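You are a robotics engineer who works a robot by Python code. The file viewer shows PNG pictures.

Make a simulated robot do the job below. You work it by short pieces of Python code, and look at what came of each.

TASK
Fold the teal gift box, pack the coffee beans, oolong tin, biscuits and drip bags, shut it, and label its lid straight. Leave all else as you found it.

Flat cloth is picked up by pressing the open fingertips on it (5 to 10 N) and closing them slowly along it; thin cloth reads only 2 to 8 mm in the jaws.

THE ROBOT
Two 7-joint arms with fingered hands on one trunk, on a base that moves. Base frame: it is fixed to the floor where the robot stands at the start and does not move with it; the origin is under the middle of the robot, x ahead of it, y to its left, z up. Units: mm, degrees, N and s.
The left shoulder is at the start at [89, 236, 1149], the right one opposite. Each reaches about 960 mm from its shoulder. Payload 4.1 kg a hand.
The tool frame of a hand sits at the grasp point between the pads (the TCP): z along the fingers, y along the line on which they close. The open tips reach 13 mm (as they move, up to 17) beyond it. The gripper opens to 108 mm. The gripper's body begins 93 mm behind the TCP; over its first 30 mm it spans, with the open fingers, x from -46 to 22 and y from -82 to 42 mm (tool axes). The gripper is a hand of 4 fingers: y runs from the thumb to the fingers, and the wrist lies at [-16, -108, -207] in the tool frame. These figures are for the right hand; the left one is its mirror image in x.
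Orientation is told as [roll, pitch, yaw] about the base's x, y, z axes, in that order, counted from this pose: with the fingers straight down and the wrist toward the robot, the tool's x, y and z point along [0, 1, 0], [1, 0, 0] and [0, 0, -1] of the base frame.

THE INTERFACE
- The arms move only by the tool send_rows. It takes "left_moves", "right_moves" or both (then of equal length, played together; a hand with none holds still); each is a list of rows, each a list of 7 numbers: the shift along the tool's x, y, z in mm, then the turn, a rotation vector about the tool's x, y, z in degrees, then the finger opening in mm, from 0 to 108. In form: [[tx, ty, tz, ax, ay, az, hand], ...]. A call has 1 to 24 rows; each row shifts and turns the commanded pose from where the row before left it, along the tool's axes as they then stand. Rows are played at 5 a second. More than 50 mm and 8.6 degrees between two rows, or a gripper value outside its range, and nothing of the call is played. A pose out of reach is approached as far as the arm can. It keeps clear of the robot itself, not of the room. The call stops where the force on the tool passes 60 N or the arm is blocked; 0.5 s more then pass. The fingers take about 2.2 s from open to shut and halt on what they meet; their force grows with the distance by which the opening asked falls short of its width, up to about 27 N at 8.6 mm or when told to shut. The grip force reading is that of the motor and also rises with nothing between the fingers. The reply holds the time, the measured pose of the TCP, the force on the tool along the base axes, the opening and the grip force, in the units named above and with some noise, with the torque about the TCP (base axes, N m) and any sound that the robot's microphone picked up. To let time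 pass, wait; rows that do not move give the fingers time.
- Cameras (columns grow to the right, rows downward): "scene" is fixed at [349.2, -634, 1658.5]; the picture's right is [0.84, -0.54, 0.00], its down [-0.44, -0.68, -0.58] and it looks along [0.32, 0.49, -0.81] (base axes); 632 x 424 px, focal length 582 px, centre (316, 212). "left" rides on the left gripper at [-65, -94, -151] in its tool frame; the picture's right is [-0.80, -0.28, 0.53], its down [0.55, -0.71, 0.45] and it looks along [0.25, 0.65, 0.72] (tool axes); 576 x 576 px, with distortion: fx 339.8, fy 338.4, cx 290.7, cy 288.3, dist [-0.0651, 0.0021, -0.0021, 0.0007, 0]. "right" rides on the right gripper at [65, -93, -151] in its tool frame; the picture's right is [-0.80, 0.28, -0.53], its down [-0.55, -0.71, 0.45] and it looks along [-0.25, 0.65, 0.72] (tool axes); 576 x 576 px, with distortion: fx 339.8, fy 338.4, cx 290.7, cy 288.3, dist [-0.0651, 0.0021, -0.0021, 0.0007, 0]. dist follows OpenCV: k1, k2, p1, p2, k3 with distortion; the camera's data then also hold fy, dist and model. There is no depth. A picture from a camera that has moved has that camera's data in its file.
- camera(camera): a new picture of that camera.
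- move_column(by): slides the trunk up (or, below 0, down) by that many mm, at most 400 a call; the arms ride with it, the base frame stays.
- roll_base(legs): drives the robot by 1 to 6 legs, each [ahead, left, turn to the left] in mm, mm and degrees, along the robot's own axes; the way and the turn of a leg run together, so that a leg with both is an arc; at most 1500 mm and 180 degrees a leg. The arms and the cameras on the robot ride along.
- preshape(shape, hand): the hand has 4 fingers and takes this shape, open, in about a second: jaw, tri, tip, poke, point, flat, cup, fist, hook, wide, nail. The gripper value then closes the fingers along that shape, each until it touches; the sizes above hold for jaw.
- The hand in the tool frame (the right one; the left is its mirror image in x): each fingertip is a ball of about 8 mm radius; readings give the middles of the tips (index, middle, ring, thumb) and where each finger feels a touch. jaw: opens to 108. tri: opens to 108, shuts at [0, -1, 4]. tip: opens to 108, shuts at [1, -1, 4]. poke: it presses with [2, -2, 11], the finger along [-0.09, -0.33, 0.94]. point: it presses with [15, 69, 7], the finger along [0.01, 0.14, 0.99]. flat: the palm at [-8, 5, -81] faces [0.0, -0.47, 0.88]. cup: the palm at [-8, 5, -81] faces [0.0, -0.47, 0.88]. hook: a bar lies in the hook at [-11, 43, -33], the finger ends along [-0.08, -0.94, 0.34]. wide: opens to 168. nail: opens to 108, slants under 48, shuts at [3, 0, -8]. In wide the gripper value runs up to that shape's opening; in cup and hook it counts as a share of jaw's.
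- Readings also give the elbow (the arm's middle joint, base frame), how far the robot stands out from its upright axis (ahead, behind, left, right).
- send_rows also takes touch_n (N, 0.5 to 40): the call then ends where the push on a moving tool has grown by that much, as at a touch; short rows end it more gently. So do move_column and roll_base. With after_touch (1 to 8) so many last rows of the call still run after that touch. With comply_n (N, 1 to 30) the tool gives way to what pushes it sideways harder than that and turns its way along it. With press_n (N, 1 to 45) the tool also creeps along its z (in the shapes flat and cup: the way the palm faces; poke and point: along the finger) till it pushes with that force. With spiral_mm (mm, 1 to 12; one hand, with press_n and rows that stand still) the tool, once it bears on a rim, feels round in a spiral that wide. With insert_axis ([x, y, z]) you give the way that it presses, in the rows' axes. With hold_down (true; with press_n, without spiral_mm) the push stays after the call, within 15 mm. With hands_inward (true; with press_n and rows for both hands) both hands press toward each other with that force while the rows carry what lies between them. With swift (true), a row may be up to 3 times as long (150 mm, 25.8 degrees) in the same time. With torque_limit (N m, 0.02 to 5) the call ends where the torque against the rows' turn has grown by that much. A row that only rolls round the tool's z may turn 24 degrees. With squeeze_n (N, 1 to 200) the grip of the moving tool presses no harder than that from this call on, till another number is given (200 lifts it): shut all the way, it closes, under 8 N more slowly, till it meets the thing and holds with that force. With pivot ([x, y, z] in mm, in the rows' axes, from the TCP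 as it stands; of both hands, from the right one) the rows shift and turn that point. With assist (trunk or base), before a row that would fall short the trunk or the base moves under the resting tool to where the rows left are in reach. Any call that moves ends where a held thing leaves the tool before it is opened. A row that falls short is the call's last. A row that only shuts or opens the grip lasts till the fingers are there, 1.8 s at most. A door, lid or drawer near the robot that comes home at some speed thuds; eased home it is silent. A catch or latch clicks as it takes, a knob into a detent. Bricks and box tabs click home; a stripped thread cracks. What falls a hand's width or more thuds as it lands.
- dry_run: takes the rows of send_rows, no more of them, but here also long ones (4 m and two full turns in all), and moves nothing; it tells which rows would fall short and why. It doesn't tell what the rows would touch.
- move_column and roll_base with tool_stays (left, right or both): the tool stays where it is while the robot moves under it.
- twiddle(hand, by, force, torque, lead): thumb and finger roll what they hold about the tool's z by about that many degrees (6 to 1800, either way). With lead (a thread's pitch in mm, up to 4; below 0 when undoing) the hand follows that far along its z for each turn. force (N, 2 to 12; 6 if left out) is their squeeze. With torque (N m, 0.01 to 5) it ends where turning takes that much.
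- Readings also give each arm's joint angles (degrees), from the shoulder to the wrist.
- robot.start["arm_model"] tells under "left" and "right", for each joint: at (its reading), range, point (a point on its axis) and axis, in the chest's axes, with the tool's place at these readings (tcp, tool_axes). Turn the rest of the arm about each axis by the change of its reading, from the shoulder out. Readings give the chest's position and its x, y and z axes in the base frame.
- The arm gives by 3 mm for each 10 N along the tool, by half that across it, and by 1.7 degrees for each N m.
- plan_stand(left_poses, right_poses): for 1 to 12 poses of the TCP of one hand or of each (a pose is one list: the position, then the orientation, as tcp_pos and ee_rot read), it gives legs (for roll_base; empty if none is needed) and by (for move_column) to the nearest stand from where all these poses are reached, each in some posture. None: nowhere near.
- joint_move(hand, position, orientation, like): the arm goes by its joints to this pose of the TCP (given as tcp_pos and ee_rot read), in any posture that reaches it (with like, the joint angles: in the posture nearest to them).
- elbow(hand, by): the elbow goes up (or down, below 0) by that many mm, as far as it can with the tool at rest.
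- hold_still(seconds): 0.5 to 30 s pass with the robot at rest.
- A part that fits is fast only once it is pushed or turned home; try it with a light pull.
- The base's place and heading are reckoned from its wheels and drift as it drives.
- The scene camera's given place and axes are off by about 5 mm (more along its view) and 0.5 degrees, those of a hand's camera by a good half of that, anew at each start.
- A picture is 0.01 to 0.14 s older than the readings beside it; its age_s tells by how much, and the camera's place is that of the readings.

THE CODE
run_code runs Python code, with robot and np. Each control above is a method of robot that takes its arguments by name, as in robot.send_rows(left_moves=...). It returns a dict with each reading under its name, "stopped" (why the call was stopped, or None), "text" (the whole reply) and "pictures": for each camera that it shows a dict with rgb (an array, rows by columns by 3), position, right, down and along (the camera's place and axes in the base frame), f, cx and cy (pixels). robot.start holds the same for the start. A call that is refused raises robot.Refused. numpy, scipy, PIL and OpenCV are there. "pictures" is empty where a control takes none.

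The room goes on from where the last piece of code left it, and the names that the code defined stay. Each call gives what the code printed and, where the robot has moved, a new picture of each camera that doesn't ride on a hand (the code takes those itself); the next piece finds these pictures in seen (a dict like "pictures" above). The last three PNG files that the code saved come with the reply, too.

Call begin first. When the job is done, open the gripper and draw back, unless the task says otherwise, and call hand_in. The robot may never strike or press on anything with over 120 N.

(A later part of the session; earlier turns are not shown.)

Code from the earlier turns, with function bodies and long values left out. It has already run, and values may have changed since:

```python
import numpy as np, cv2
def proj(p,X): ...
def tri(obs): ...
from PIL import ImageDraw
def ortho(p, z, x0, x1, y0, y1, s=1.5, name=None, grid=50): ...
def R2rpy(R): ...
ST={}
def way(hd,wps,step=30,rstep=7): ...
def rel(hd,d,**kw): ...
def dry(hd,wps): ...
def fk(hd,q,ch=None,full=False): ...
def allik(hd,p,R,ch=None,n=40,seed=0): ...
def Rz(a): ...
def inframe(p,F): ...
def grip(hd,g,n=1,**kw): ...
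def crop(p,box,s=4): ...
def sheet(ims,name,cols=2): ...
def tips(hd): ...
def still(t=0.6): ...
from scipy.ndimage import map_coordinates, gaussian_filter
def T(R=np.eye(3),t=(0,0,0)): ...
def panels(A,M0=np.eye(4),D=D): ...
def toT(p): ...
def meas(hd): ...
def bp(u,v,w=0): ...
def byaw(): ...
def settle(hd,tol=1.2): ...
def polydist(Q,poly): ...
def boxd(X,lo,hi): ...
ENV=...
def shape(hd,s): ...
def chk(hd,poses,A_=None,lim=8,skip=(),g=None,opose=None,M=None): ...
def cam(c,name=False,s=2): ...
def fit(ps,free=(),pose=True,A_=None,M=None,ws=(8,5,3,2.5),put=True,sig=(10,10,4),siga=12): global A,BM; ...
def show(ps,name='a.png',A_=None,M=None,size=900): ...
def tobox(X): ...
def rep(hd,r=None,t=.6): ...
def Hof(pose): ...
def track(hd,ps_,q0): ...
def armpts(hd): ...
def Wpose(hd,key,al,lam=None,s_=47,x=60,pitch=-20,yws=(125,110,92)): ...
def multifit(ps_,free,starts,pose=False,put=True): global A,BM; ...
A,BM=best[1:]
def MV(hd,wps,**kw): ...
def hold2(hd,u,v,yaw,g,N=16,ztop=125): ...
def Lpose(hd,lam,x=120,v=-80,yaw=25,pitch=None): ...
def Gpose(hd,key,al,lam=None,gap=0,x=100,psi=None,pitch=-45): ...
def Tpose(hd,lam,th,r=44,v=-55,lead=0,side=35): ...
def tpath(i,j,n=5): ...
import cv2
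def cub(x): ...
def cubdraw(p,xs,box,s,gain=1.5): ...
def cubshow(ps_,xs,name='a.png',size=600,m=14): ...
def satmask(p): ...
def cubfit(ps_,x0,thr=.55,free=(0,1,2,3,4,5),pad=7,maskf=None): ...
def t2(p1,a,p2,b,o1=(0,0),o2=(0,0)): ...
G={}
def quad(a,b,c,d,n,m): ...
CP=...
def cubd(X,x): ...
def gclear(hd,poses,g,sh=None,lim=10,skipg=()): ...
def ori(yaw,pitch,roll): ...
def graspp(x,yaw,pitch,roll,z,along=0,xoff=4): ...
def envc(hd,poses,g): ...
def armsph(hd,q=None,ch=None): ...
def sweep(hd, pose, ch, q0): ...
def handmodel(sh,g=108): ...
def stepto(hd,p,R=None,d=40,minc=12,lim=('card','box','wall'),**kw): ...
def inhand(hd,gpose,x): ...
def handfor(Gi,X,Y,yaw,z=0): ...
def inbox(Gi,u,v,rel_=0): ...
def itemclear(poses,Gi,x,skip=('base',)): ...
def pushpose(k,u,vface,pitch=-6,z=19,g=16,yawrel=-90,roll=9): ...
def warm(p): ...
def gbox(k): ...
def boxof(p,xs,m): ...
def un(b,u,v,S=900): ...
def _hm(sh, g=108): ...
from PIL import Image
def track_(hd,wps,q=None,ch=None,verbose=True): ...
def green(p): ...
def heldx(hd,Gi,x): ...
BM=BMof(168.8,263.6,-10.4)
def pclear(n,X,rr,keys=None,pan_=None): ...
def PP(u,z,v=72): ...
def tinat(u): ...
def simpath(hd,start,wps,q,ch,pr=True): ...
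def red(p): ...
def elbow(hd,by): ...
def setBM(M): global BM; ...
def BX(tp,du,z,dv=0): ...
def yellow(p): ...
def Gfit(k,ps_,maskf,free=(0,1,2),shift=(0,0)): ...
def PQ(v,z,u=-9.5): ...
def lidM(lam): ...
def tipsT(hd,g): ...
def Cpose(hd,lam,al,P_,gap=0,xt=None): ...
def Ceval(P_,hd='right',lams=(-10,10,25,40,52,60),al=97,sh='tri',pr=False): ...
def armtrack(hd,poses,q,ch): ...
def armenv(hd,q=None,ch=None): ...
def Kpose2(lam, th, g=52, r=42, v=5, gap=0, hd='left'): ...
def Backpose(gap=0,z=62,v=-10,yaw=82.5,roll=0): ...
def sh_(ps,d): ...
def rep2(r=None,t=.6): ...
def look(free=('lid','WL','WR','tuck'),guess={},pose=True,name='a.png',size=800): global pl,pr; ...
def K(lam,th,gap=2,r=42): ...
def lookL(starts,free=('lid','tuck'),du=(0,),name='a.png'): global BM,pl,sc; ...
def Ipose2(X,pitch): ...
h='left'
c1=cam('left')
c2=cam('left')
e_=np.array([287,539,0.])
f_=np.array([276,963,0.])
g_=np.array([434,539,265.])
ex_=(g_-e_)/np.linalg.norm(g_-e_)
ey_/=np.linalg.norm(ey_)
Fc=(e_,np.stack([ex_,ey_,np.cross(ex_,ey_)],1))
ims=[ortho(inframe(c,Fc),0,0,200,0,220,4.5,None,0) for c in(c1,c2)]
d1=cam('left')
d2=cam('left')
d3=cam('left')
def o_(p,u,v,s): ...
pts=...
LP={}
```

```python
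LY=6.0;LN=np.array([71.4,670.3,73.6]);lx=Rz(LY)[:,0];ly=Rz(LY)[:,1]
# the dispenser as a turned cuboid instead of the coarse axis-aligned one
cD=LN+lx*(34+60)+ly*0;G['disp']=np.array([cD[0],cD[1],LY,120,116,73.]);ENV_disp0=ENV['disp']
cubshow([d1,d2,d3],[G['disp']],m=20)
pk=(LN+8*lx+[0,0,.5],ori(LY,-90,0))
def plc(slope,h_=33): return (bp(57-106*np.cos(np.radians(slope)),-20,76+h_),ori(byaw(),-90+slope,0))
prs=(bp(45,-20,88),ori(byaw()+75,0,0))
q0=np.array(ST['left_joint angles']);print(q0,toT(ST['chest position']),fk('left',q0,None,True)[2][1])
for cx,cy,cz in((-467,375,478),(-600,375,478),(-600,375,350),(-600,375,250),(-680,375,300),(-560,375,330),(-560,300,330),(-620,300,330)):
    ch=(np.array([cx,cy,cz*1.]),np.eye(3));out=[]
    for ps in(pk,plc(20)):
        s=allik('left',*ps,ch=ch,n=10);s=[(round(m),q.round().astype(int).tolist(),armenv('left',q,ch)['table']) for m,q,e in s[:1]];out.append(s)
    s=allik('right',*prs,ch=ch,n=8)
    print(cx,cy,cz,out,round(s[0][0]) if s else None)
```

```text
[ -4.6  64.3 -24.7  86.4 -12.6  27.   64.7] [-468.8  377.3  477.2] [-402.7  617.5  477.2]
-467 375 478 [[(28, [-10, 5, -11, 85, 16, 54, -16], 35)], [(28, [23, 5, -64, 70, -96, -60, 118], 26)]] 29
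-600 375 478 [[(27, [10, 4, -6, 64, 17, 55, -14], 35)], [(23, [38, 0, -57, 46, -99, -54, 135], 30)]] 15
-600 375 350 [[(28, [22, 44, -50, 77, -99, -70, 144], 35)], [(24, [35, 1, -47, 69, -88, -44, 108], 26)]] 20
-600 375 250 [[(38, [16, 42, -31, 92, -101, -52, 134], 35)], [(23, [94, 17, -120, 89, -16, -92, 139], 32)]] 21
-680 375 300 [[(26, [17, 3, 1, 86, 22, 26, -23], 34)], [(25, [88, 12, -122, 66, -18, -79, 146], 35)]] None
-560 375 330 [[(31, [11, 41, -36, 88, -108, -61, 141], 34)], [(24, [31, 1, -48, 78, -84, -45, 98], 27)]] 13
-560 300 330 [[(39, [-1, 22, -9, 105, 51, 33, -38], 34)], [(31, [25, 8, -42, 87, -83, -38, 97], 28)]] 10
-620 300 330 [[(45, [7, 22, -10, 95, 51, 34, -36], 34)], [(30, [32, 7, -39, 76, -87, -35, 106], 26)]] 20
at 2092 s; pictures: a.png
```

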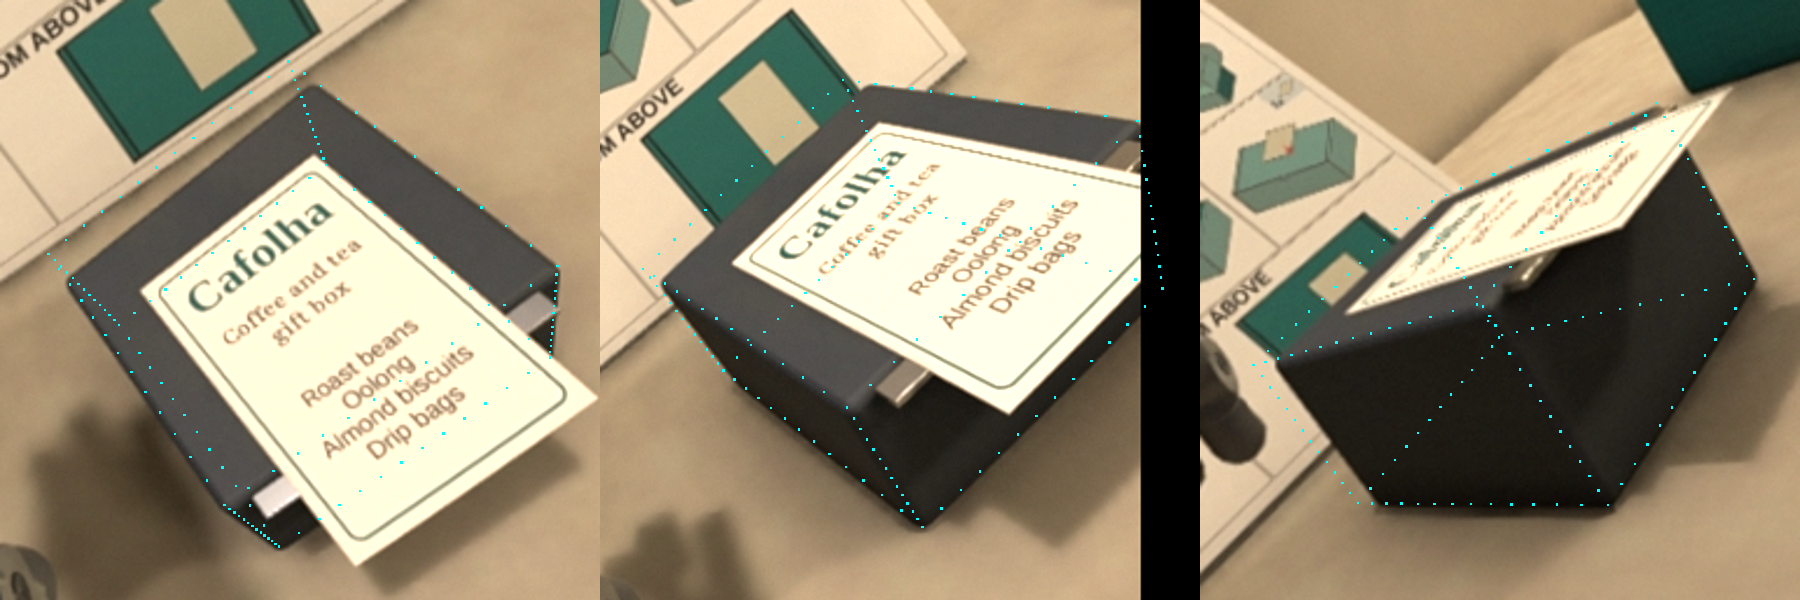

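```python
cD=LN+lx*(34+54);G['disp']=np.array([cD[0],cD[1],LY,108,116,73.])
G['bar']=np.array([*(LN+lx*30)[:2],LY,9.5,100,4.,68.])
ENV.pop('disp',None)
def armenv(hd,q=None,ch=None):
    X,rr=armsph(hd,q,ch);pan_=panels(A,BM)
    box=min((polydist((X-Mk[:3,3])@Mk[:3,:3],poly)-rr).min() for Mk,poly in pan_.values())
    return dict(card=round((np.linalg.norm(X[:,None]-CP,axis=2).min(1)-rr).min()),wall=round((668-X[:,0]-rr).min()),box=round(box),cam=round((np.linalg.norm(X-[-185,-32,878],axis=1)-rr).min()),disp=round((cubd(X,G['disp'])-rr).min()),table=round((boxd(X,*ENV['table'])-rr).min()))
for k in('beans','tin','bisc','drip'): GIN=globals().get('GIN',{});GIN[k]=G.pop(k)
shape(h,'tri');grip(h,34,2)
wps=[((50,810,130),ori(-15,-50,0)),(pk[0]-50*lx+[0,20,45],ori(LY,-80,0)),(pk[0]-40*lx,pk[1])]
wps=[(np.array(p,float),R) for p,R in wps]
full=wps+[pk,sh_(pk,[0,0,50]),sh_(plc(0),[0,150,30]),sh_(plc(10),[0,0,15]),plc(22,30)]
ps_=way(h,full,10,4);print(chk(h,ps_,lim=40),gclear(h,ps_,34,lim=30));o=track_(h,full,verbose=False)
for x in o[::2]: print(x[0],x[1],x[2],x[3],armenv(h,x[2])['table'])
dry(h,full);
```

```text
left tri [[-9.1, 60.8, 4.2], [9.0, 61.9, 4.1], [26.5, -8.0, -55.4], [6.9, -61.3, 2.2]] 105.2
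left grip 34 -> 34.6 0.1 [[-9.0, 24.9, 4.1], [8.5, 24.7, 3.2], [27.2, -7.2, -60.2], [1.7, -26.1, 2.3]]
{'table': (20.0, 't1', 26), 'F': (-5.0, 't1', 81), 'FL': (21.0, 't2', 63), 'L': (19.0, 't2', 62), 'Ls': (17.0, 't2', 63), 'Li': (18.0, 't2', 64), 'lid': (-6.0, 't2', 81), 'WL': (26.0, 't2', 64), 'tuck': (-2.0, 't1', 81)} {'disp': (16, 'ttip', 31), 'bar': (7, 'ttip', 31)}
[ 80. 825.  89.] 0.0 [-10.  60. -18.  92. -12.  22.  61.] 52 127
[ 60. 815. 116.] 0.0 [-18.  49.  -6. 102. -14.  13.  56.] 42 152
[ 46. 785. 128.] 0.0 [-21.  30.   0. 108. -20.  11.  47.] 36 152
[ 38. 736. 123.] 0.0 [-21.   6.   5. 107. -25.  21.  33.] 29 134
[ 30. 686. 119.] 0.0 [-19. -13.   9. 101. -24.  37.  17.] 10 111
[ 40. 667.  74.] 0.0 [-12. -13.  11.  83. -18.  58.   8.] 10 70
[ 79. 671.  99.] 0.0 [ -8. -13.  12.  84. -18.  53.   8.] 10 38
[ 85. 633. 126.] 0.0 [ -9. -15.   9.  89. -21.  49.   9.] 8 43
[ 96. 555. 130.] 0.0 [ -9. -19.   3.  88. -24.  49.   8.] 4 38
[107. 478. 135.] 0.0 [ -8. -22.  -2.  84. -27.  50.   5.] 1 30
[117. 401. 139.] 0.0 [ -6. -23.  -9.  80. -24.  49.   0.] 0 26
[118. 326. 132.] 0.0 [ -7. -23. -21.  80.  -9.  41. -17.] 0 34
[119. 251. 124.] 0.0 [ -4. -23. -32.  78.  14.  36. -40.] 0 40
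[125. 250. 106.] 0.0 [ -6. -23. -32.  90.  40.  19. -66.] 0 60
every row is in reach
left fingertips at the last pose, as now bent (base frame): [[601.0, -298.0, 906.0], [601.0, -280.0, 906.0], [529.0, -265.0, 901.0], [580.0, -288.0, 860.0]]
at 2095 s; pictures: scene
```

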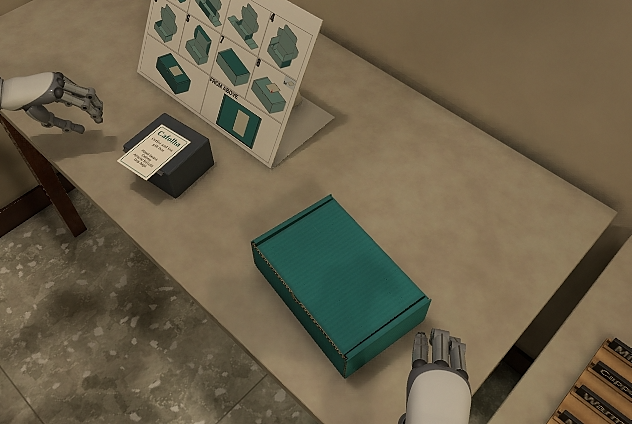

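```python
for w in wps: stepto(h,*w,d=40,minc=30,lim=('card','box','wall','table','disp'))
settle(h);print(tips(h).round(1))
pl=cam('left');sc=cam('scene')
def labq(c,yaw,l=114,w=75.5): 
    Rm=Rz(yaw);return np.array([np.array(c)+Rm@[a*l/2,b*w/2,0] for a,b in((1,1),(1,-1),(-1,-1),(-1,1))])
def qshow(p,Qs,m=40,size=800,cols=((0,255,255),(255,0,255),(255,255,0))):
    uv=proj(p,np.vstack(Qs));c=(uv.min(0)+uv.max(0))/2;r=max(np.ptp(uv,axis=0))/2+m;box=(int(c[0]-r),int(c[1]-r),int(c[0]-r)+int(2*r),int(c[1]-r)+int(2*r));s=size/(box[2]-box[0]);I=crop(p,box,s);d=ImageDraw.Draw(I)
    for Q,col in zip(Qs,cols):
        X=np.vstack([np.linspace(Q[i],Q[(i+1)%len(Q)],16) for i in range(len(Q))])
        for u,v in(proj(p,X)+.5-box[:2])*s: d.rectangle([u-.7,v-.7,u+.7,v+.7],fill=col)
    return I
LQ=labq(LN+57*lx+[0,0,.4],LY)
sheet([qshow(pl,[LQ],90),qshow(sc,[LQ],50)],'a.png')
```

```text
[ 48. 810. 130.] {'card': 385, 'wall': 736, 'box': 482, 'cam': 733, 'disp': 228, 'table': 165} elbow [-503.  868.  206.] [-21.  42.  -2. 107. -16.  10.  55.]
[ 28. 686. 119.] {'card': 390, 'wall': 768, 'box': 336, 'cam': 733, 'disp': 203, 'table': 118} elbow [-531.  686.  122.] [-23.  13. -14. 114.  38.  33. -35.]
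[ 37. 667.  74.] {'card': 364, 'wall': 749, 'box': 310, 'cam': 733, 'disp': 185, 'table': 81} elbow [-479.  707.  113.] [-15.  16. -23.  94.  34.  58. -30.]
[[ 44.8 658.9  99.7]
 [ 42.2 676.2  99.5]
 [-23.  688.5  67.9]
 [ 41.7 669.3  48.7]]
at 2108 s; pictures: scene, a.png
```

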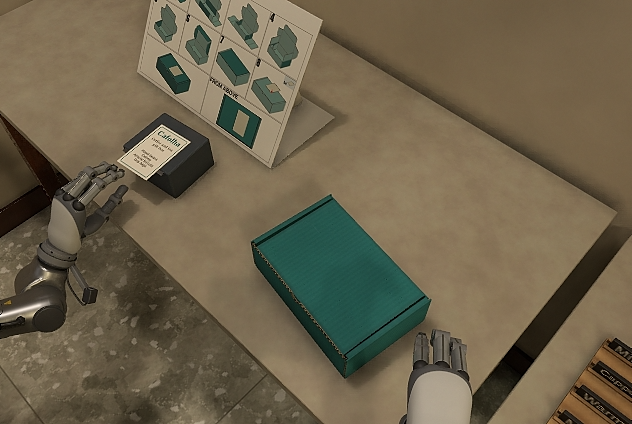

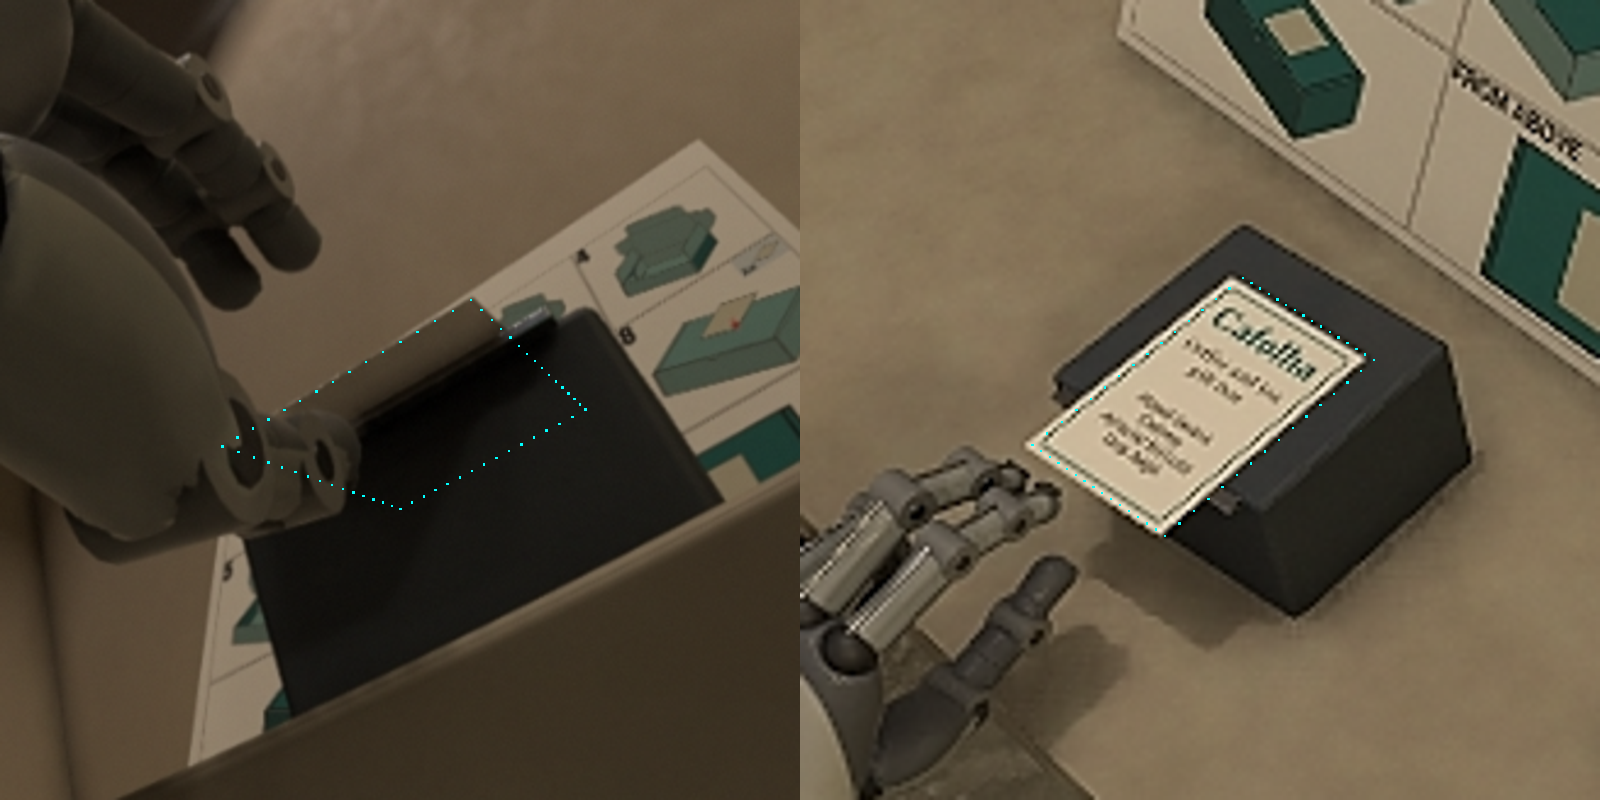

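```python
MV(h,[pk],step=5,touch_n=2.5);settle(h);print(meas(h)[0]-pk[0])
ims=[qshow(cam('left'),[LQ],70)]
grip(h,10,2,squeeze_n=12);rep(h)
grip(h,0,3,squeeze_n=12);rep(h)
print(tips(h).round(1))
ims+=[qshow(cam('left'),[LQ],70),qshow(cam('scene'),[LQ],50)];sheet([i.resize((640,640)) for i in ims],'a.png',3)
```

```text
[ 0.3  0.1 -0.5]
left grip 10 -> 10.0 0.1 [[-9.2, 10.0, 3.6], [8.6, 11.4, 3.4], [27.3, -8.2, -61.3], [-1.6, -10.9, 1.3]]
F [ 0.3 -0.2  0.2] w 10.7 10.0 gf 0.1 None tcp [-164.8  385.5   73.6] []
left grip 0 -> 0.1 12.1 [[-9.9, 5.9, 3.7], [9.5, 6.1, 2.6], [27.5, -7.1, -65.4], [-1.4, -5.6, 2.6]]
F [0.5 0.5 2.9] w 0.1 0.0 gf 11.9 [[-9.2, 1.0, 5.6], [10.9, 0.8, 3.7], None, [-1.6, 0.4, 2.4]] tcp [-164.  386.   74.] []
[[ 86.8 663.2  80. ]
 [ 83.6 681.8  80. ]
 [  8.3 691.4  68.1]
 [ 83.2 670.4  68.4]]
at 2115 s; pictures: scene, a.png
```

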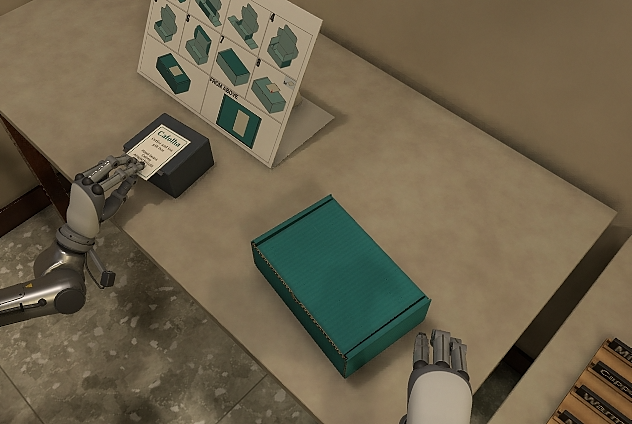

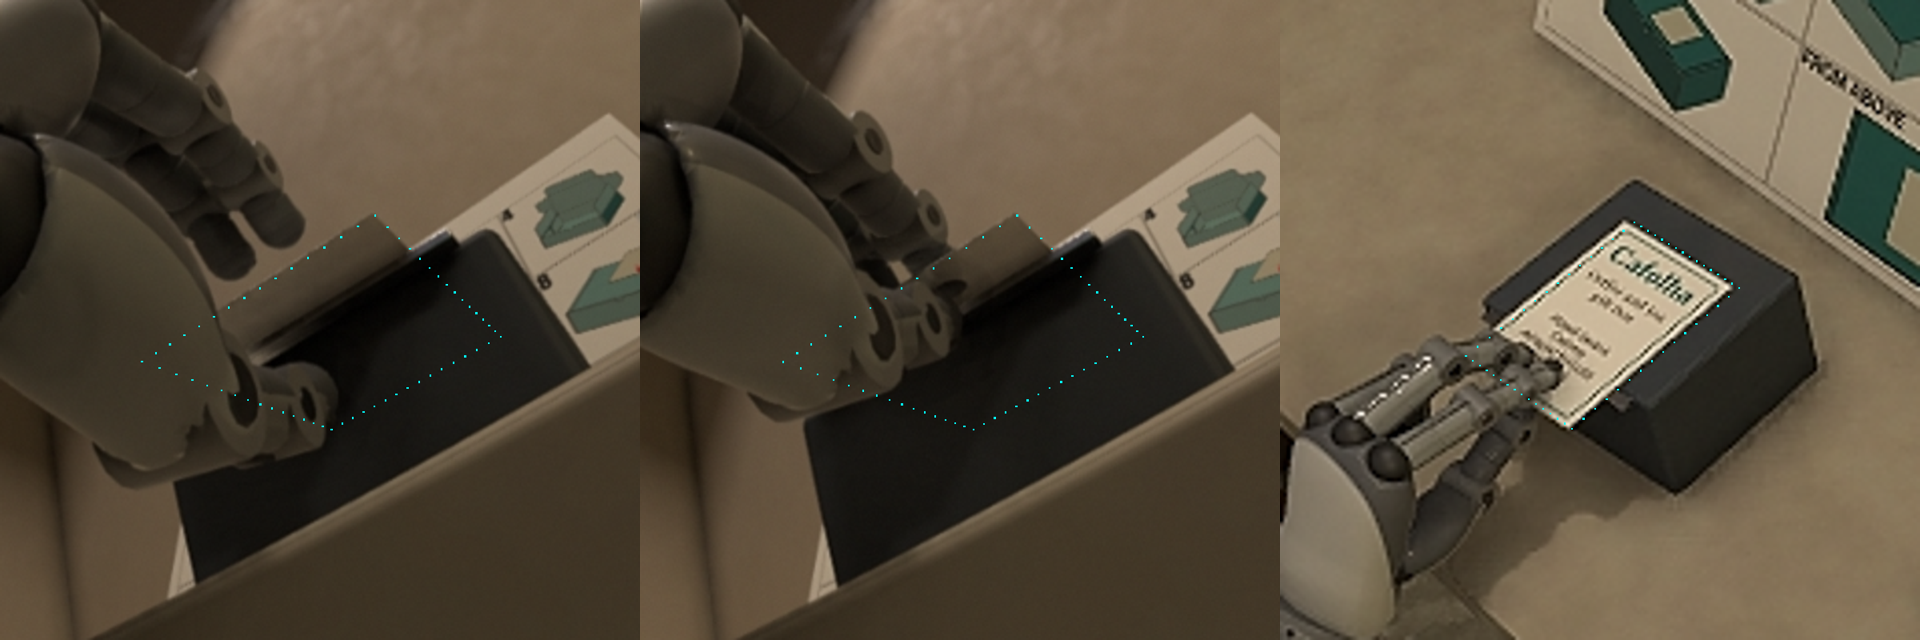

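```python
GL=np.linalg.inv(Hof(meas(h)))@T(Rz(LY),LN+57*lx+[0,0,.4])
for dz in(2,2,3,4):
    r=rel(h,[0,0,dz],step=1,quiet=True);rep(h,r)
    if np.linalg.norm(ST['left_mean force'])>9: break
def heldQ(): 
    M=Hof(meas('left'))@GL;return labq([0,0,0],0)@M[:3,:3].T+M[:3,3]
sheet([qshow(cam('left'),[heldQ(),LQ],70),qshow(cam('scene'),[heldQ()],50)],'a.png')
```

```text
F [ 0.1 -0.2  0.4] w 0.1 0.0 gf 12.6 [[-9.1, -0.5, 5.1], [9.5, 0.3, 1.9], None, [-0.1, 0.0, 3.2]] tcp [-165.1  385.4   76. ] []
F [-0.1 -0.2 -0.1] w 0.1 0.0 gf 12.9 [[-9.0, -0.1, 4.5], [9.2, 0.0, 4.2], None, [-1.5, 0.8, 2.9]] tcp [-166.2  385.8   78.2] []
F [-0.1 -0.4  0. ] w 0.1 0.0 gf 12.3 [[-10.0, 0.0, 3.0], [9.3, 0.4, 2.1], None, [-1.5, -0.9, 2.4]] tcp [-165.3  385.5   81.1] []
F [ 0.3  0.3 -0.2] w 0.1 0.0 gf 12.0 [[-10.3, -0.5, 4.1], [10.0, 0.5, 2.7], None, [-1.8, -0.7, 3.3]] tcp [-164.5  386.3   85.4] []
at 2121 s; pictures: scene, a.png
```

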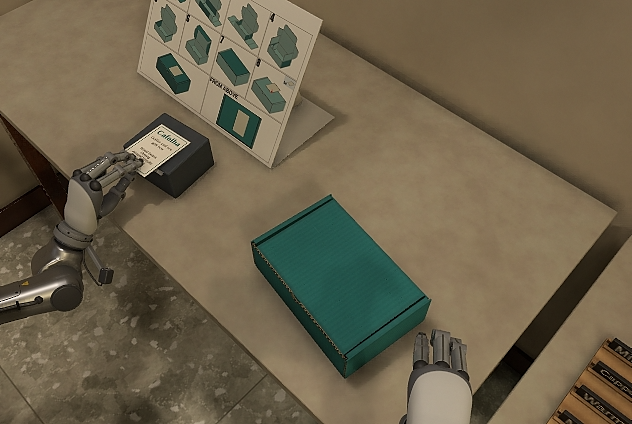

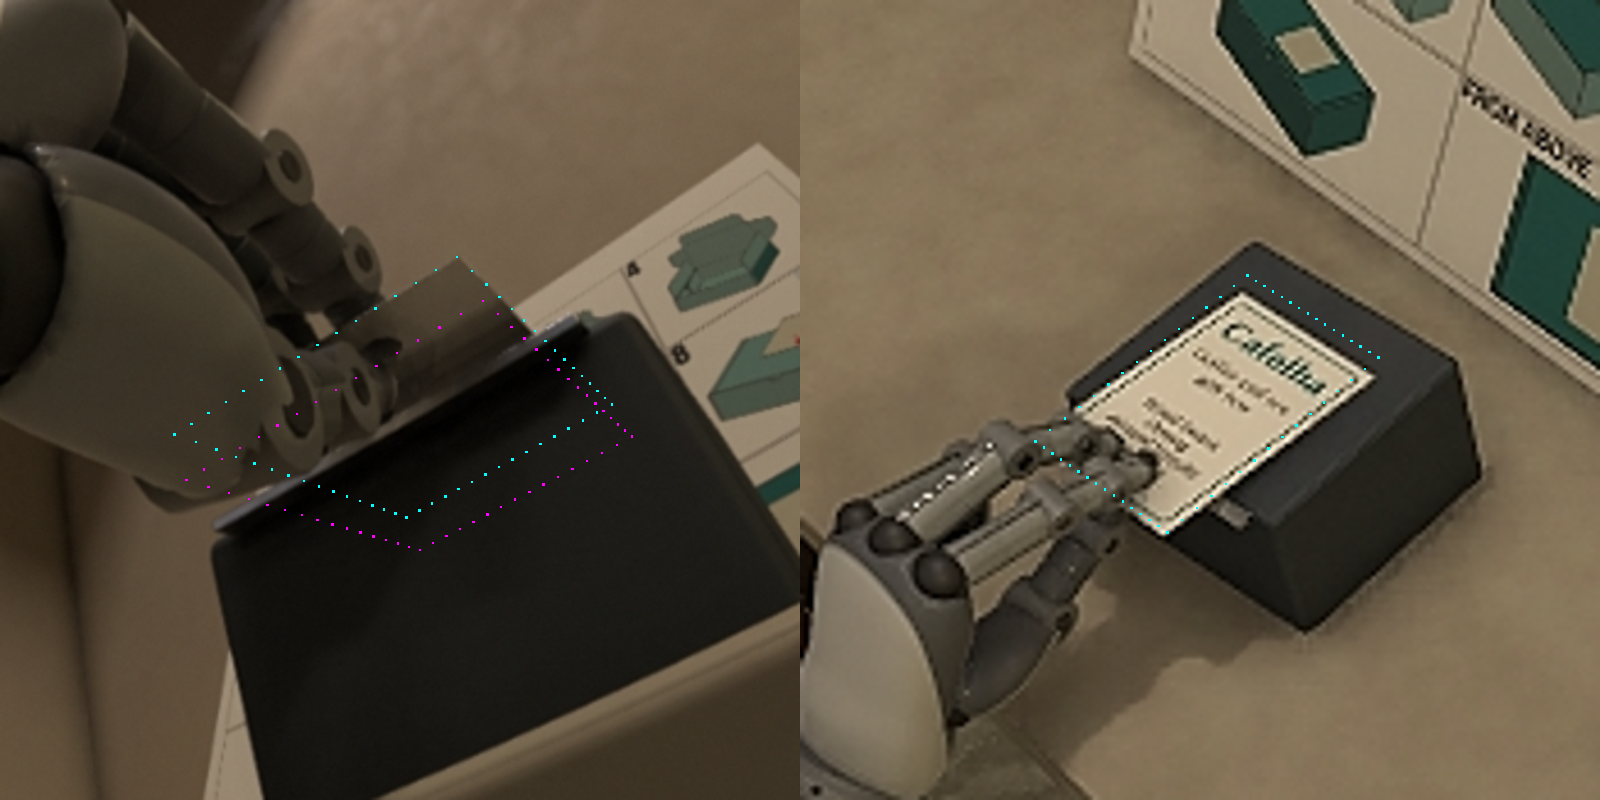

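```python
ims=[]
for dz,dx in((10,1.5),(12,3),(12,3)):
    r=rel(h,np.array([0,0,dz])+dx*lx,step=2,touch_n=5,quiet=True);rep(h,r)
    ims.append(qshow(cam('left'),[heldQ(),LQ],60,600))
    if r['bad']: break
sc=cam('scene');ims.append(qshow(sc,[heldQ(),LQ],40,600));sheet(ims,'a.png')
```

```text
F [ 0.1 -0.1  0.4] w 0.1 0.0 gf 12.0 [[-9.6, 0.9, 3.7], [10.0, -0.3, 3.3], None, [-1.5, 0.3, 2.6]] tcp [-163.8  385.    93.9] []
F [-0.2  0.5 -0.1] w 0.1 0.0 gf 12.0 [[-9.8, -0.3, 3.7], [9.4, 0.4, 2.2], None, [-1.1, 0.0, 3.6]] tcp [-161.4  386.7  106.2] []
F [ 0.  -0.1  0.3] w 0.1 0.0 gf 11.5 [[-10.2, 0.2, 3.9], [8.9, 0.2, 3.0], None, [0.0, 0.5, 3.0]] tcp [-158.9  388.1  118.4] []
at 2129 s; pictures: scene, a.png
```

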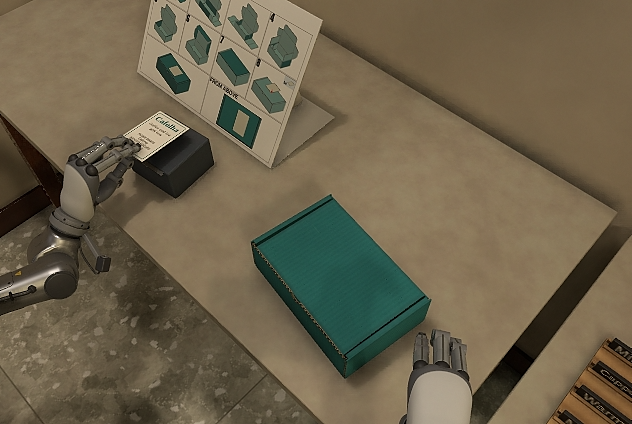

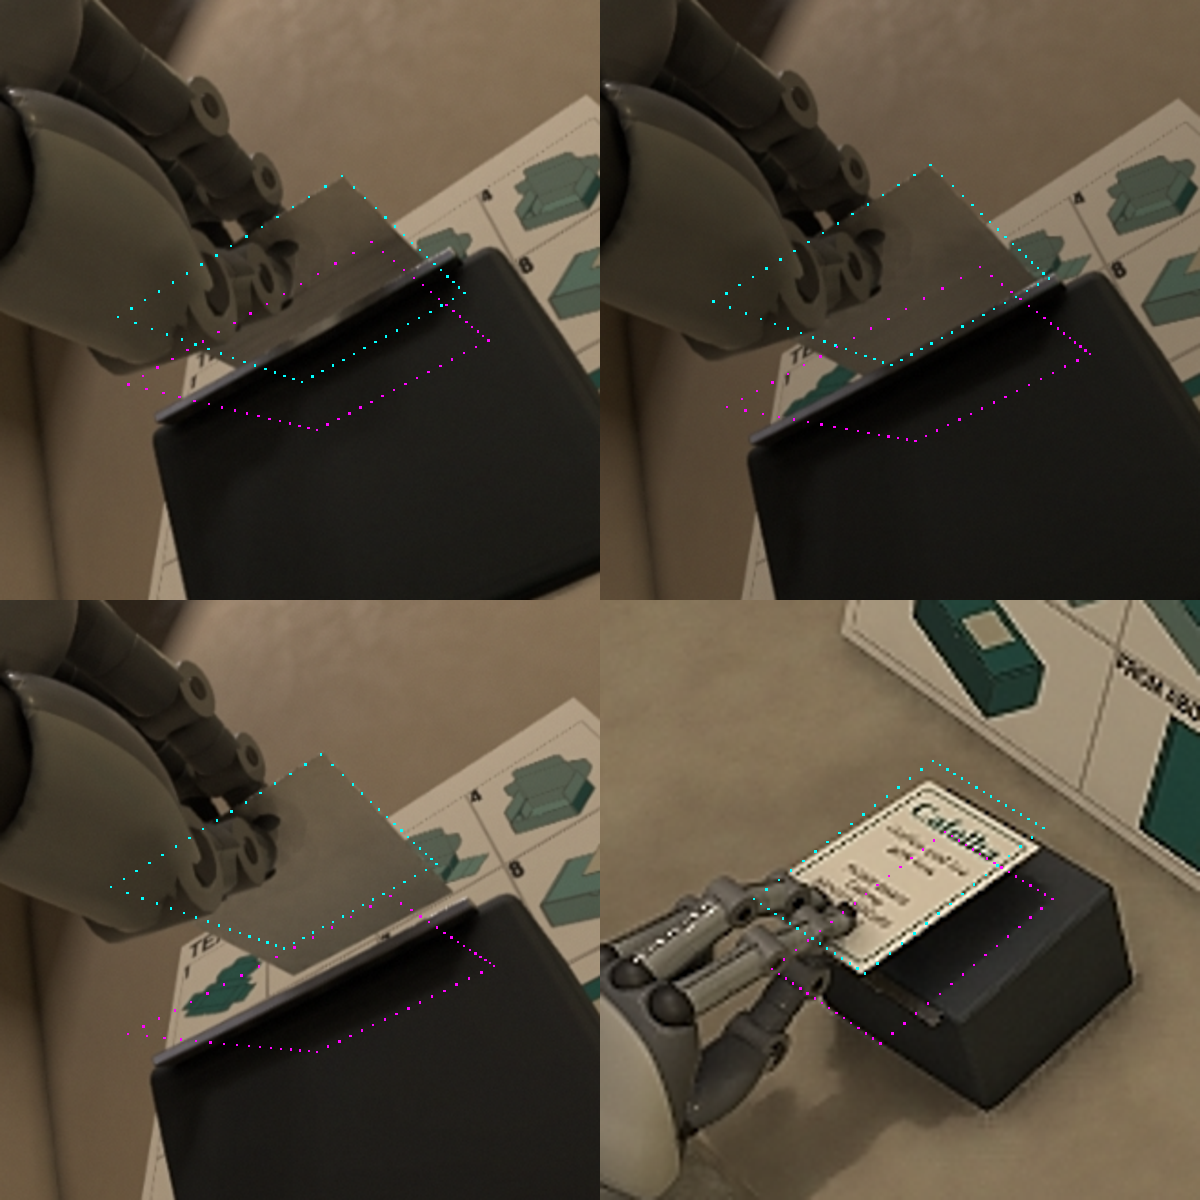

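```python
def Lp(slope,u,v,z,yaw=0): return (bp(u,v,z),ori(byaw()+yaw,-90+slope,0))
rel(h,[0,0,25],step=8,quiet=True)
elbow(h,50)
wl=[((90,520,150),ori(0,-85,0)),Lp(12,-40,100,150),Lp(20,-40,-20,148)]
wl=[(np.array(p,float),R) for p,R in wl]
ps_=way(h,wl,10,4);print(chk(h,ps_,lim=40),gclear(h,ps_,0,lim=30));o=track_(h,wl+[Lp(20,-40,-20,122)],verbose=False)
for x in o[::2]+o[-1:]: print(x[0],x[1],x[2],x[3],armenv(h,x[2])['table'])
dry(h,wl+[Lp(20,-40,-20,122)]);
```

```text
elbow [-404.  828.  157.] {'card': 321, 'wall': 699, 'box': 283, 'cam': 732, 'disp': 135, 'table': 56} [ -4.  36. -38. 108.  66.  64. -53.] None
{'Ls': (35.0, 't1', 30), 'F': (34.0, 't1', 32), 'L': (37.0, 't1', 29), 'Li': (37.0, 't1', 30), 'FL': (40.0, 't1', 30), 'lid': (38.0, 't1', 32), 'tuck': (39.0, 't1', 32)} {}
[ 88. 634. 146.] 0.0 [ -3.  34. -40. 109.  67.  61. -58.] 35 55
[ 89. 558. 149.] 0.0 [ -2.  28. -43. 112.  68.  56. -65.] 32 67
[102. 489. 150.] 0.0 [  1.  23. -45. 111.  71.  51. -71.] 33 63
[125. 428. 150.] 0.0 [  6.  18. -46. 108.  76.  46. -75.] 36 59
[149. 367. 150.] 0.0 [ 10.  12. -46. 104.  81.  41. -78.] 35 58
[138. 308. 149.] 0.0 [ 10.   5. -46. 103.  87.  39. -89.] 28 75
[126. 250. 148.] 0.0 [ 10.  -2. -47. 100.  91.  39. -98.] 21 88
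[126. 250. 122.] 0.0 [ 10.  -2. -49.  96.  86.  41. -92.] 21 67
every row is in reach
left fingertips at the last pose, as now bent (base frame): [[595.0, -300.0, 907.0], [595.0, -281.0, 908.0], [520.0, -265.0, 924.0], [589.0, -291.0, 897.0]]
at 2131 s; pictures: scene
```

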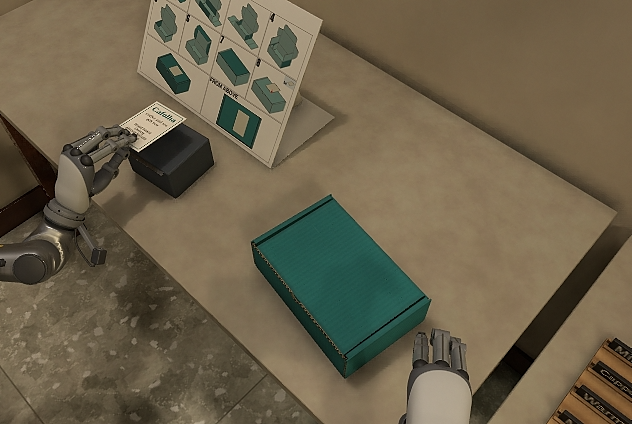

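```python
for w in wl: stepto(h,*w,d=45,minc=25,lim=('card','box','wall','table','disp'),step=12)
settle(h)
shape('right','tri');grip('right',6,2)
ob=(bp(50,-125,165),ori(byaw()+75,-10,0))
stepto('right',*ob,d=60,minc=30);settle('right');still(1.)
pl=cam('left');pr=cam('right');sc=cam('scene')
def tgtQ(): return np.array([bp(a*57,-20+b*37.75,78.7-(81-a*57)*np.tan(np.radians(A['lid']-90))) for a,b in((1,1),(1,-1),(-1,-1),(-1,1))])
fit([pr],[],put=False)
sheet([crop(pl,(0,0,576,576),1.5),crop(pr,(0,0,576,576),1.5)],'a.png');sheet([qshow(p,[heldQ(),tgtQ()],35,640) for p in(pl,pr,sc)],'b.png',3)
```

```text
[ 88. 519. 150.] {'card': 331, 'wall': 701, 'box': 187, 'cam': 730, 'disp': 161, 'table': 73} elbow [-387.  756.  122.] [ -2.  25. -44. 113.  69.  54. -69.]
[148. 369. 150.] {'card': 302, 'wall': 642, 'box': 90, 'cam': 730, 'disp': 193, 'table': 60} elbow [-307.  674.  111.] [ 10.  13. -46. 105.  81.  42. -78.]
[124. 249. 149.] {'card': 385, 'wall': 670, 'box': 102, 'cam': 728, 'disp': 310, 'table': 95} elbow [-320.  578.  102.] [  9.  -2. -48. 102.  91.  39. -98.]
right tri [[10.1, 59.6, 5.1], [-9.1, 61.7, 4.7], [-27.6, -7.7, -55.4], [-6.9, -60.2, 2.1]] 105.9
right grip 6 -> 4.8 0.1 [[10.0, 10.1, 4.5], [-9.7, 11.4, 4.5], [-26.7, -6.9, -60.5], [0.2, -10.2, 4.4]]
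[194. 128. 165.] {'card': 523, 'wall': 456, 'box': 207, 'cam': 417, 'disp': 587, 'table': 263} elbow [-176. -109.  283.] [ 34.  46. -21.  98.  82. -69. -33.]
fit [167.7 262.4 -10.7] {} [124] med 0.35
at 2159 s; pictures: scene, a.png, b.png
```

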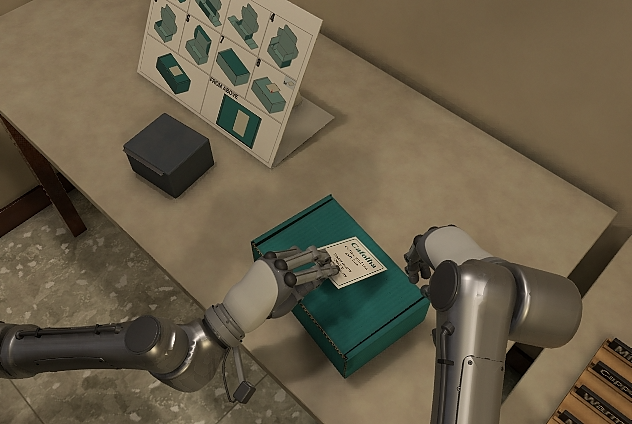

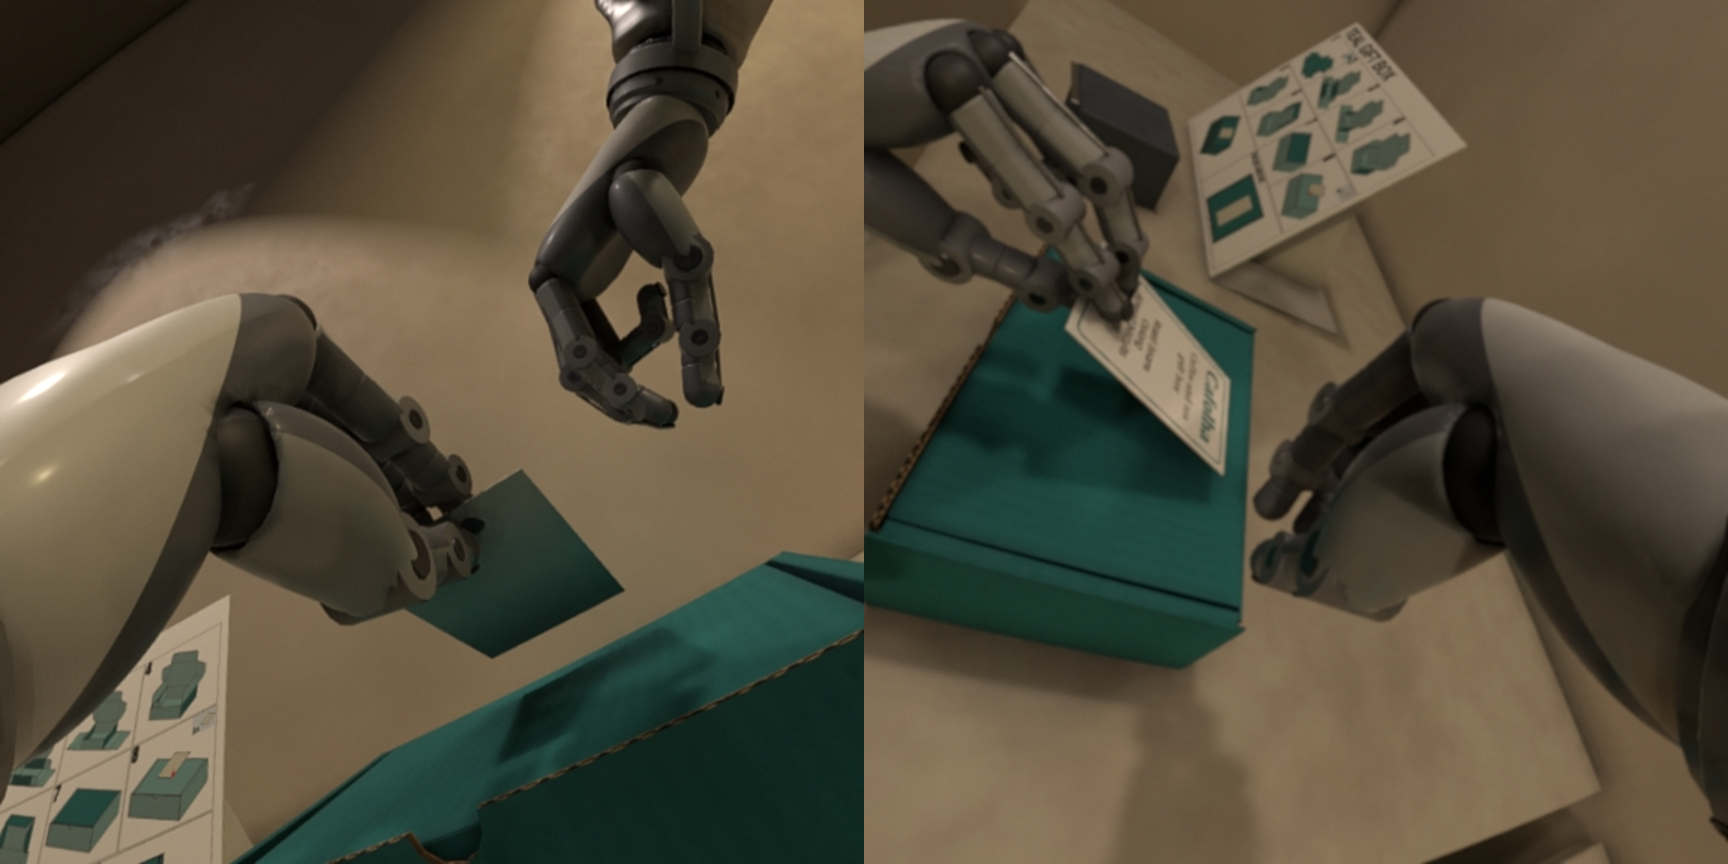

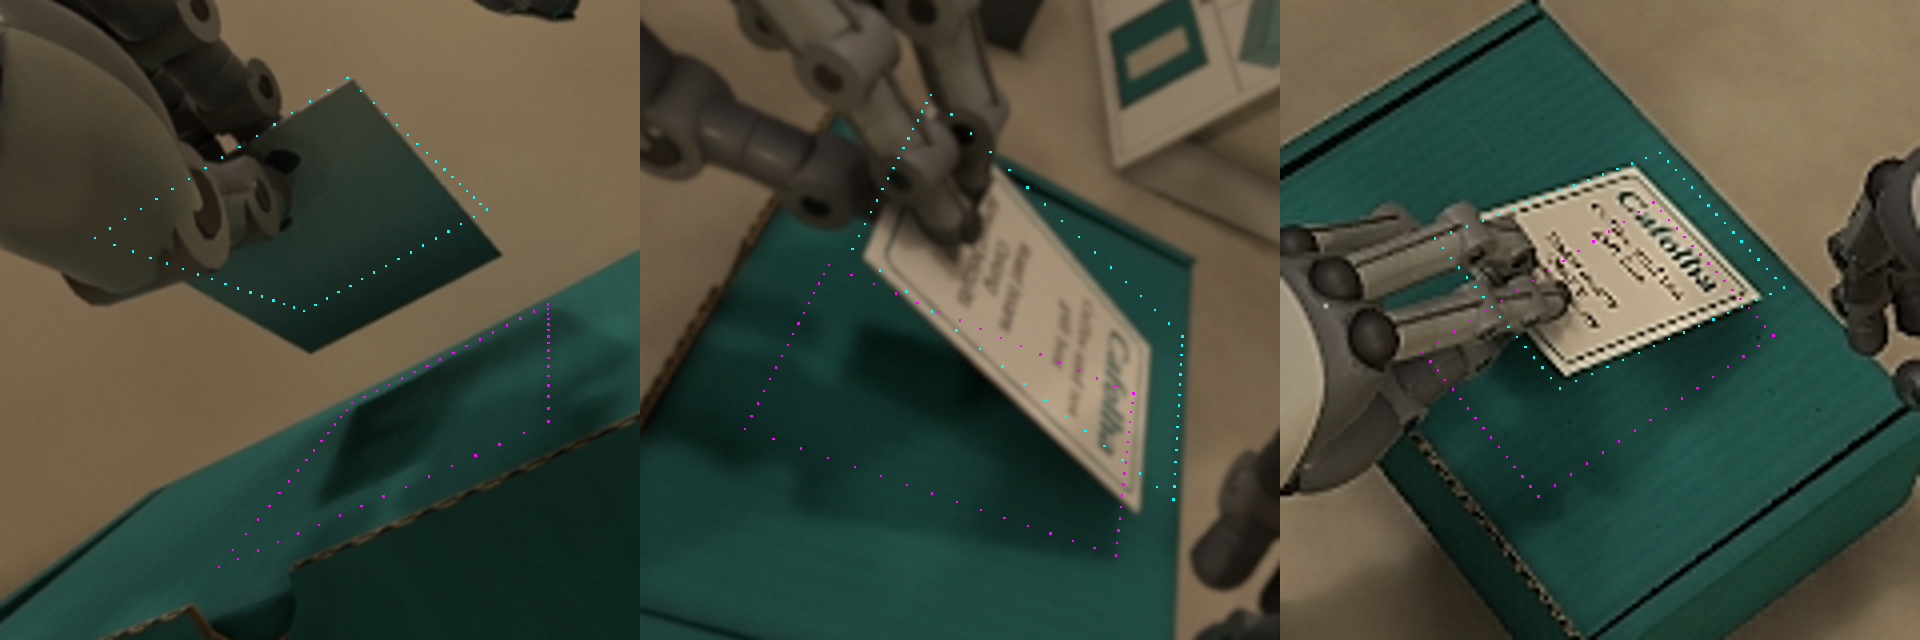

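```python
def edgeline(p,a,b,f0=.1,f1=.9,w=3,n=24):
    g=gaussian_filter(p['rgb'].astype(float),(.7,.7,0));a=np.array(a,float);b=np.array(b,float);d=(b-a)/np.linalg.norm(b-a);nn=np.array([-d[1],d[0]]);ts=np.arange(-w,w+.01,.1);P_=[]
    for f in np.linspace(f0,f1,n):
        c=a+(b-a)*f;S_=c+ts[:,None]*nn
        pr_=sum(np.stack([map_coordinates(g[...,k],[S_[:,1]+o*d[1],S_[:,0]+o*d[0]],order=1) for k in range(3)],1) for o in(-1,0,1))
        gr=gaussian_filter(np.linalg.norm(np.gradient(pr_,axis=0),axis=1),4);P_.append(c+ts[gr.argmax()]*nn)
    P_=np.array(P_);vx,vy,x0,y0=cv2.fitLine(P_.astype(np.float32),cv2.DIST_HUBER,.3,.01,.01).ravel();return np.array([x0,y0]),np.array([vx,vy])
def isect(l1,l2): t=np.linalg.solve(np.c_[l1[1],-l2[1]],l2[0]-l1[0]);return l1[0]+t[0]*l1[1]
def corner(p,c,a,b,L=30,w=2.5):
    c=np.array(c,float);e=lambda q:c+(np.array(q)-c)/np.linalg.norm(np.array(q)-c)*L
    return isect(edgeline(p,c,e(a),.15,1,w),edgeline(p,c,e(b),.15,1,w))
s=lambda u,v:np.array([u/1.5-.5,v/1.5-.5])
lFR,lFL,lNR=s(624,590),s(492,658),s(523,469);rFR,rFL,rNR=s(1224-864,475),s(1231-864,377),s(1065-864,325)
cl=[corner(pl,lFR,lFL,lNR),corner(pl,lFL,lFR,s(410,612)),corner(pl,lNR,lFR,s(470,497),20)]
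cr=[corner(pr,rFR,rFL,rNR),corner(pr,rFL,rFR,s(1140-864,278)),corner(pr,rNR,rFR,s(1078-864,298),12)]
LC=[]
for nm,a,b in zip(('FR','FL','NR'),cl,cr):
    X,e=tri([(pl,*a),(pr,*b)]);LC.append(X);print(nm,a.round(1),b.round(1),tobox(X)[0].round(1),e)
for nm,a,b in(('boxBR',s(781,551),s(1244-864,628)),('boxBL',s(385,752),s(1256-864,331))):
    X,e=tri([(pl,*a),(pr,*b)]);print(nm,tobox(X)[0].round(1),e)
print(tobox(meas('left')[0]),R2rpy(meas('left')[1]),byaw())
A2,M2=fit([pl,pr],[],put=False);show([pl,pr],M=M2,size=900)
```

```text
FR [416.2 393.2] [239.4 317.9] [ 55.  -54.3  97.6] [0.6, 0.6]
FL [327.7 438.7] [243.8 252.9] [52.4 21.6 99.1] [0.2, 0.2]
NR [347.2 312.2] [133.4 218.7] [-46.2 -57.7 151.1] [0.2, 0.2]
boxBR [  82.9 -125.5   77.4] [0.4, 0.4]
boxBL [ 81.6 122.8  77.2] [0.6, 0.6]
[[-40.4 -19.1 148.4]] [ -0.6 -70.  -10.3] -10.784524852971094
fit [167.6 262.5 -10.6] {} [104, 122] med 0.35
at 2159 s; pictures: a.png
```

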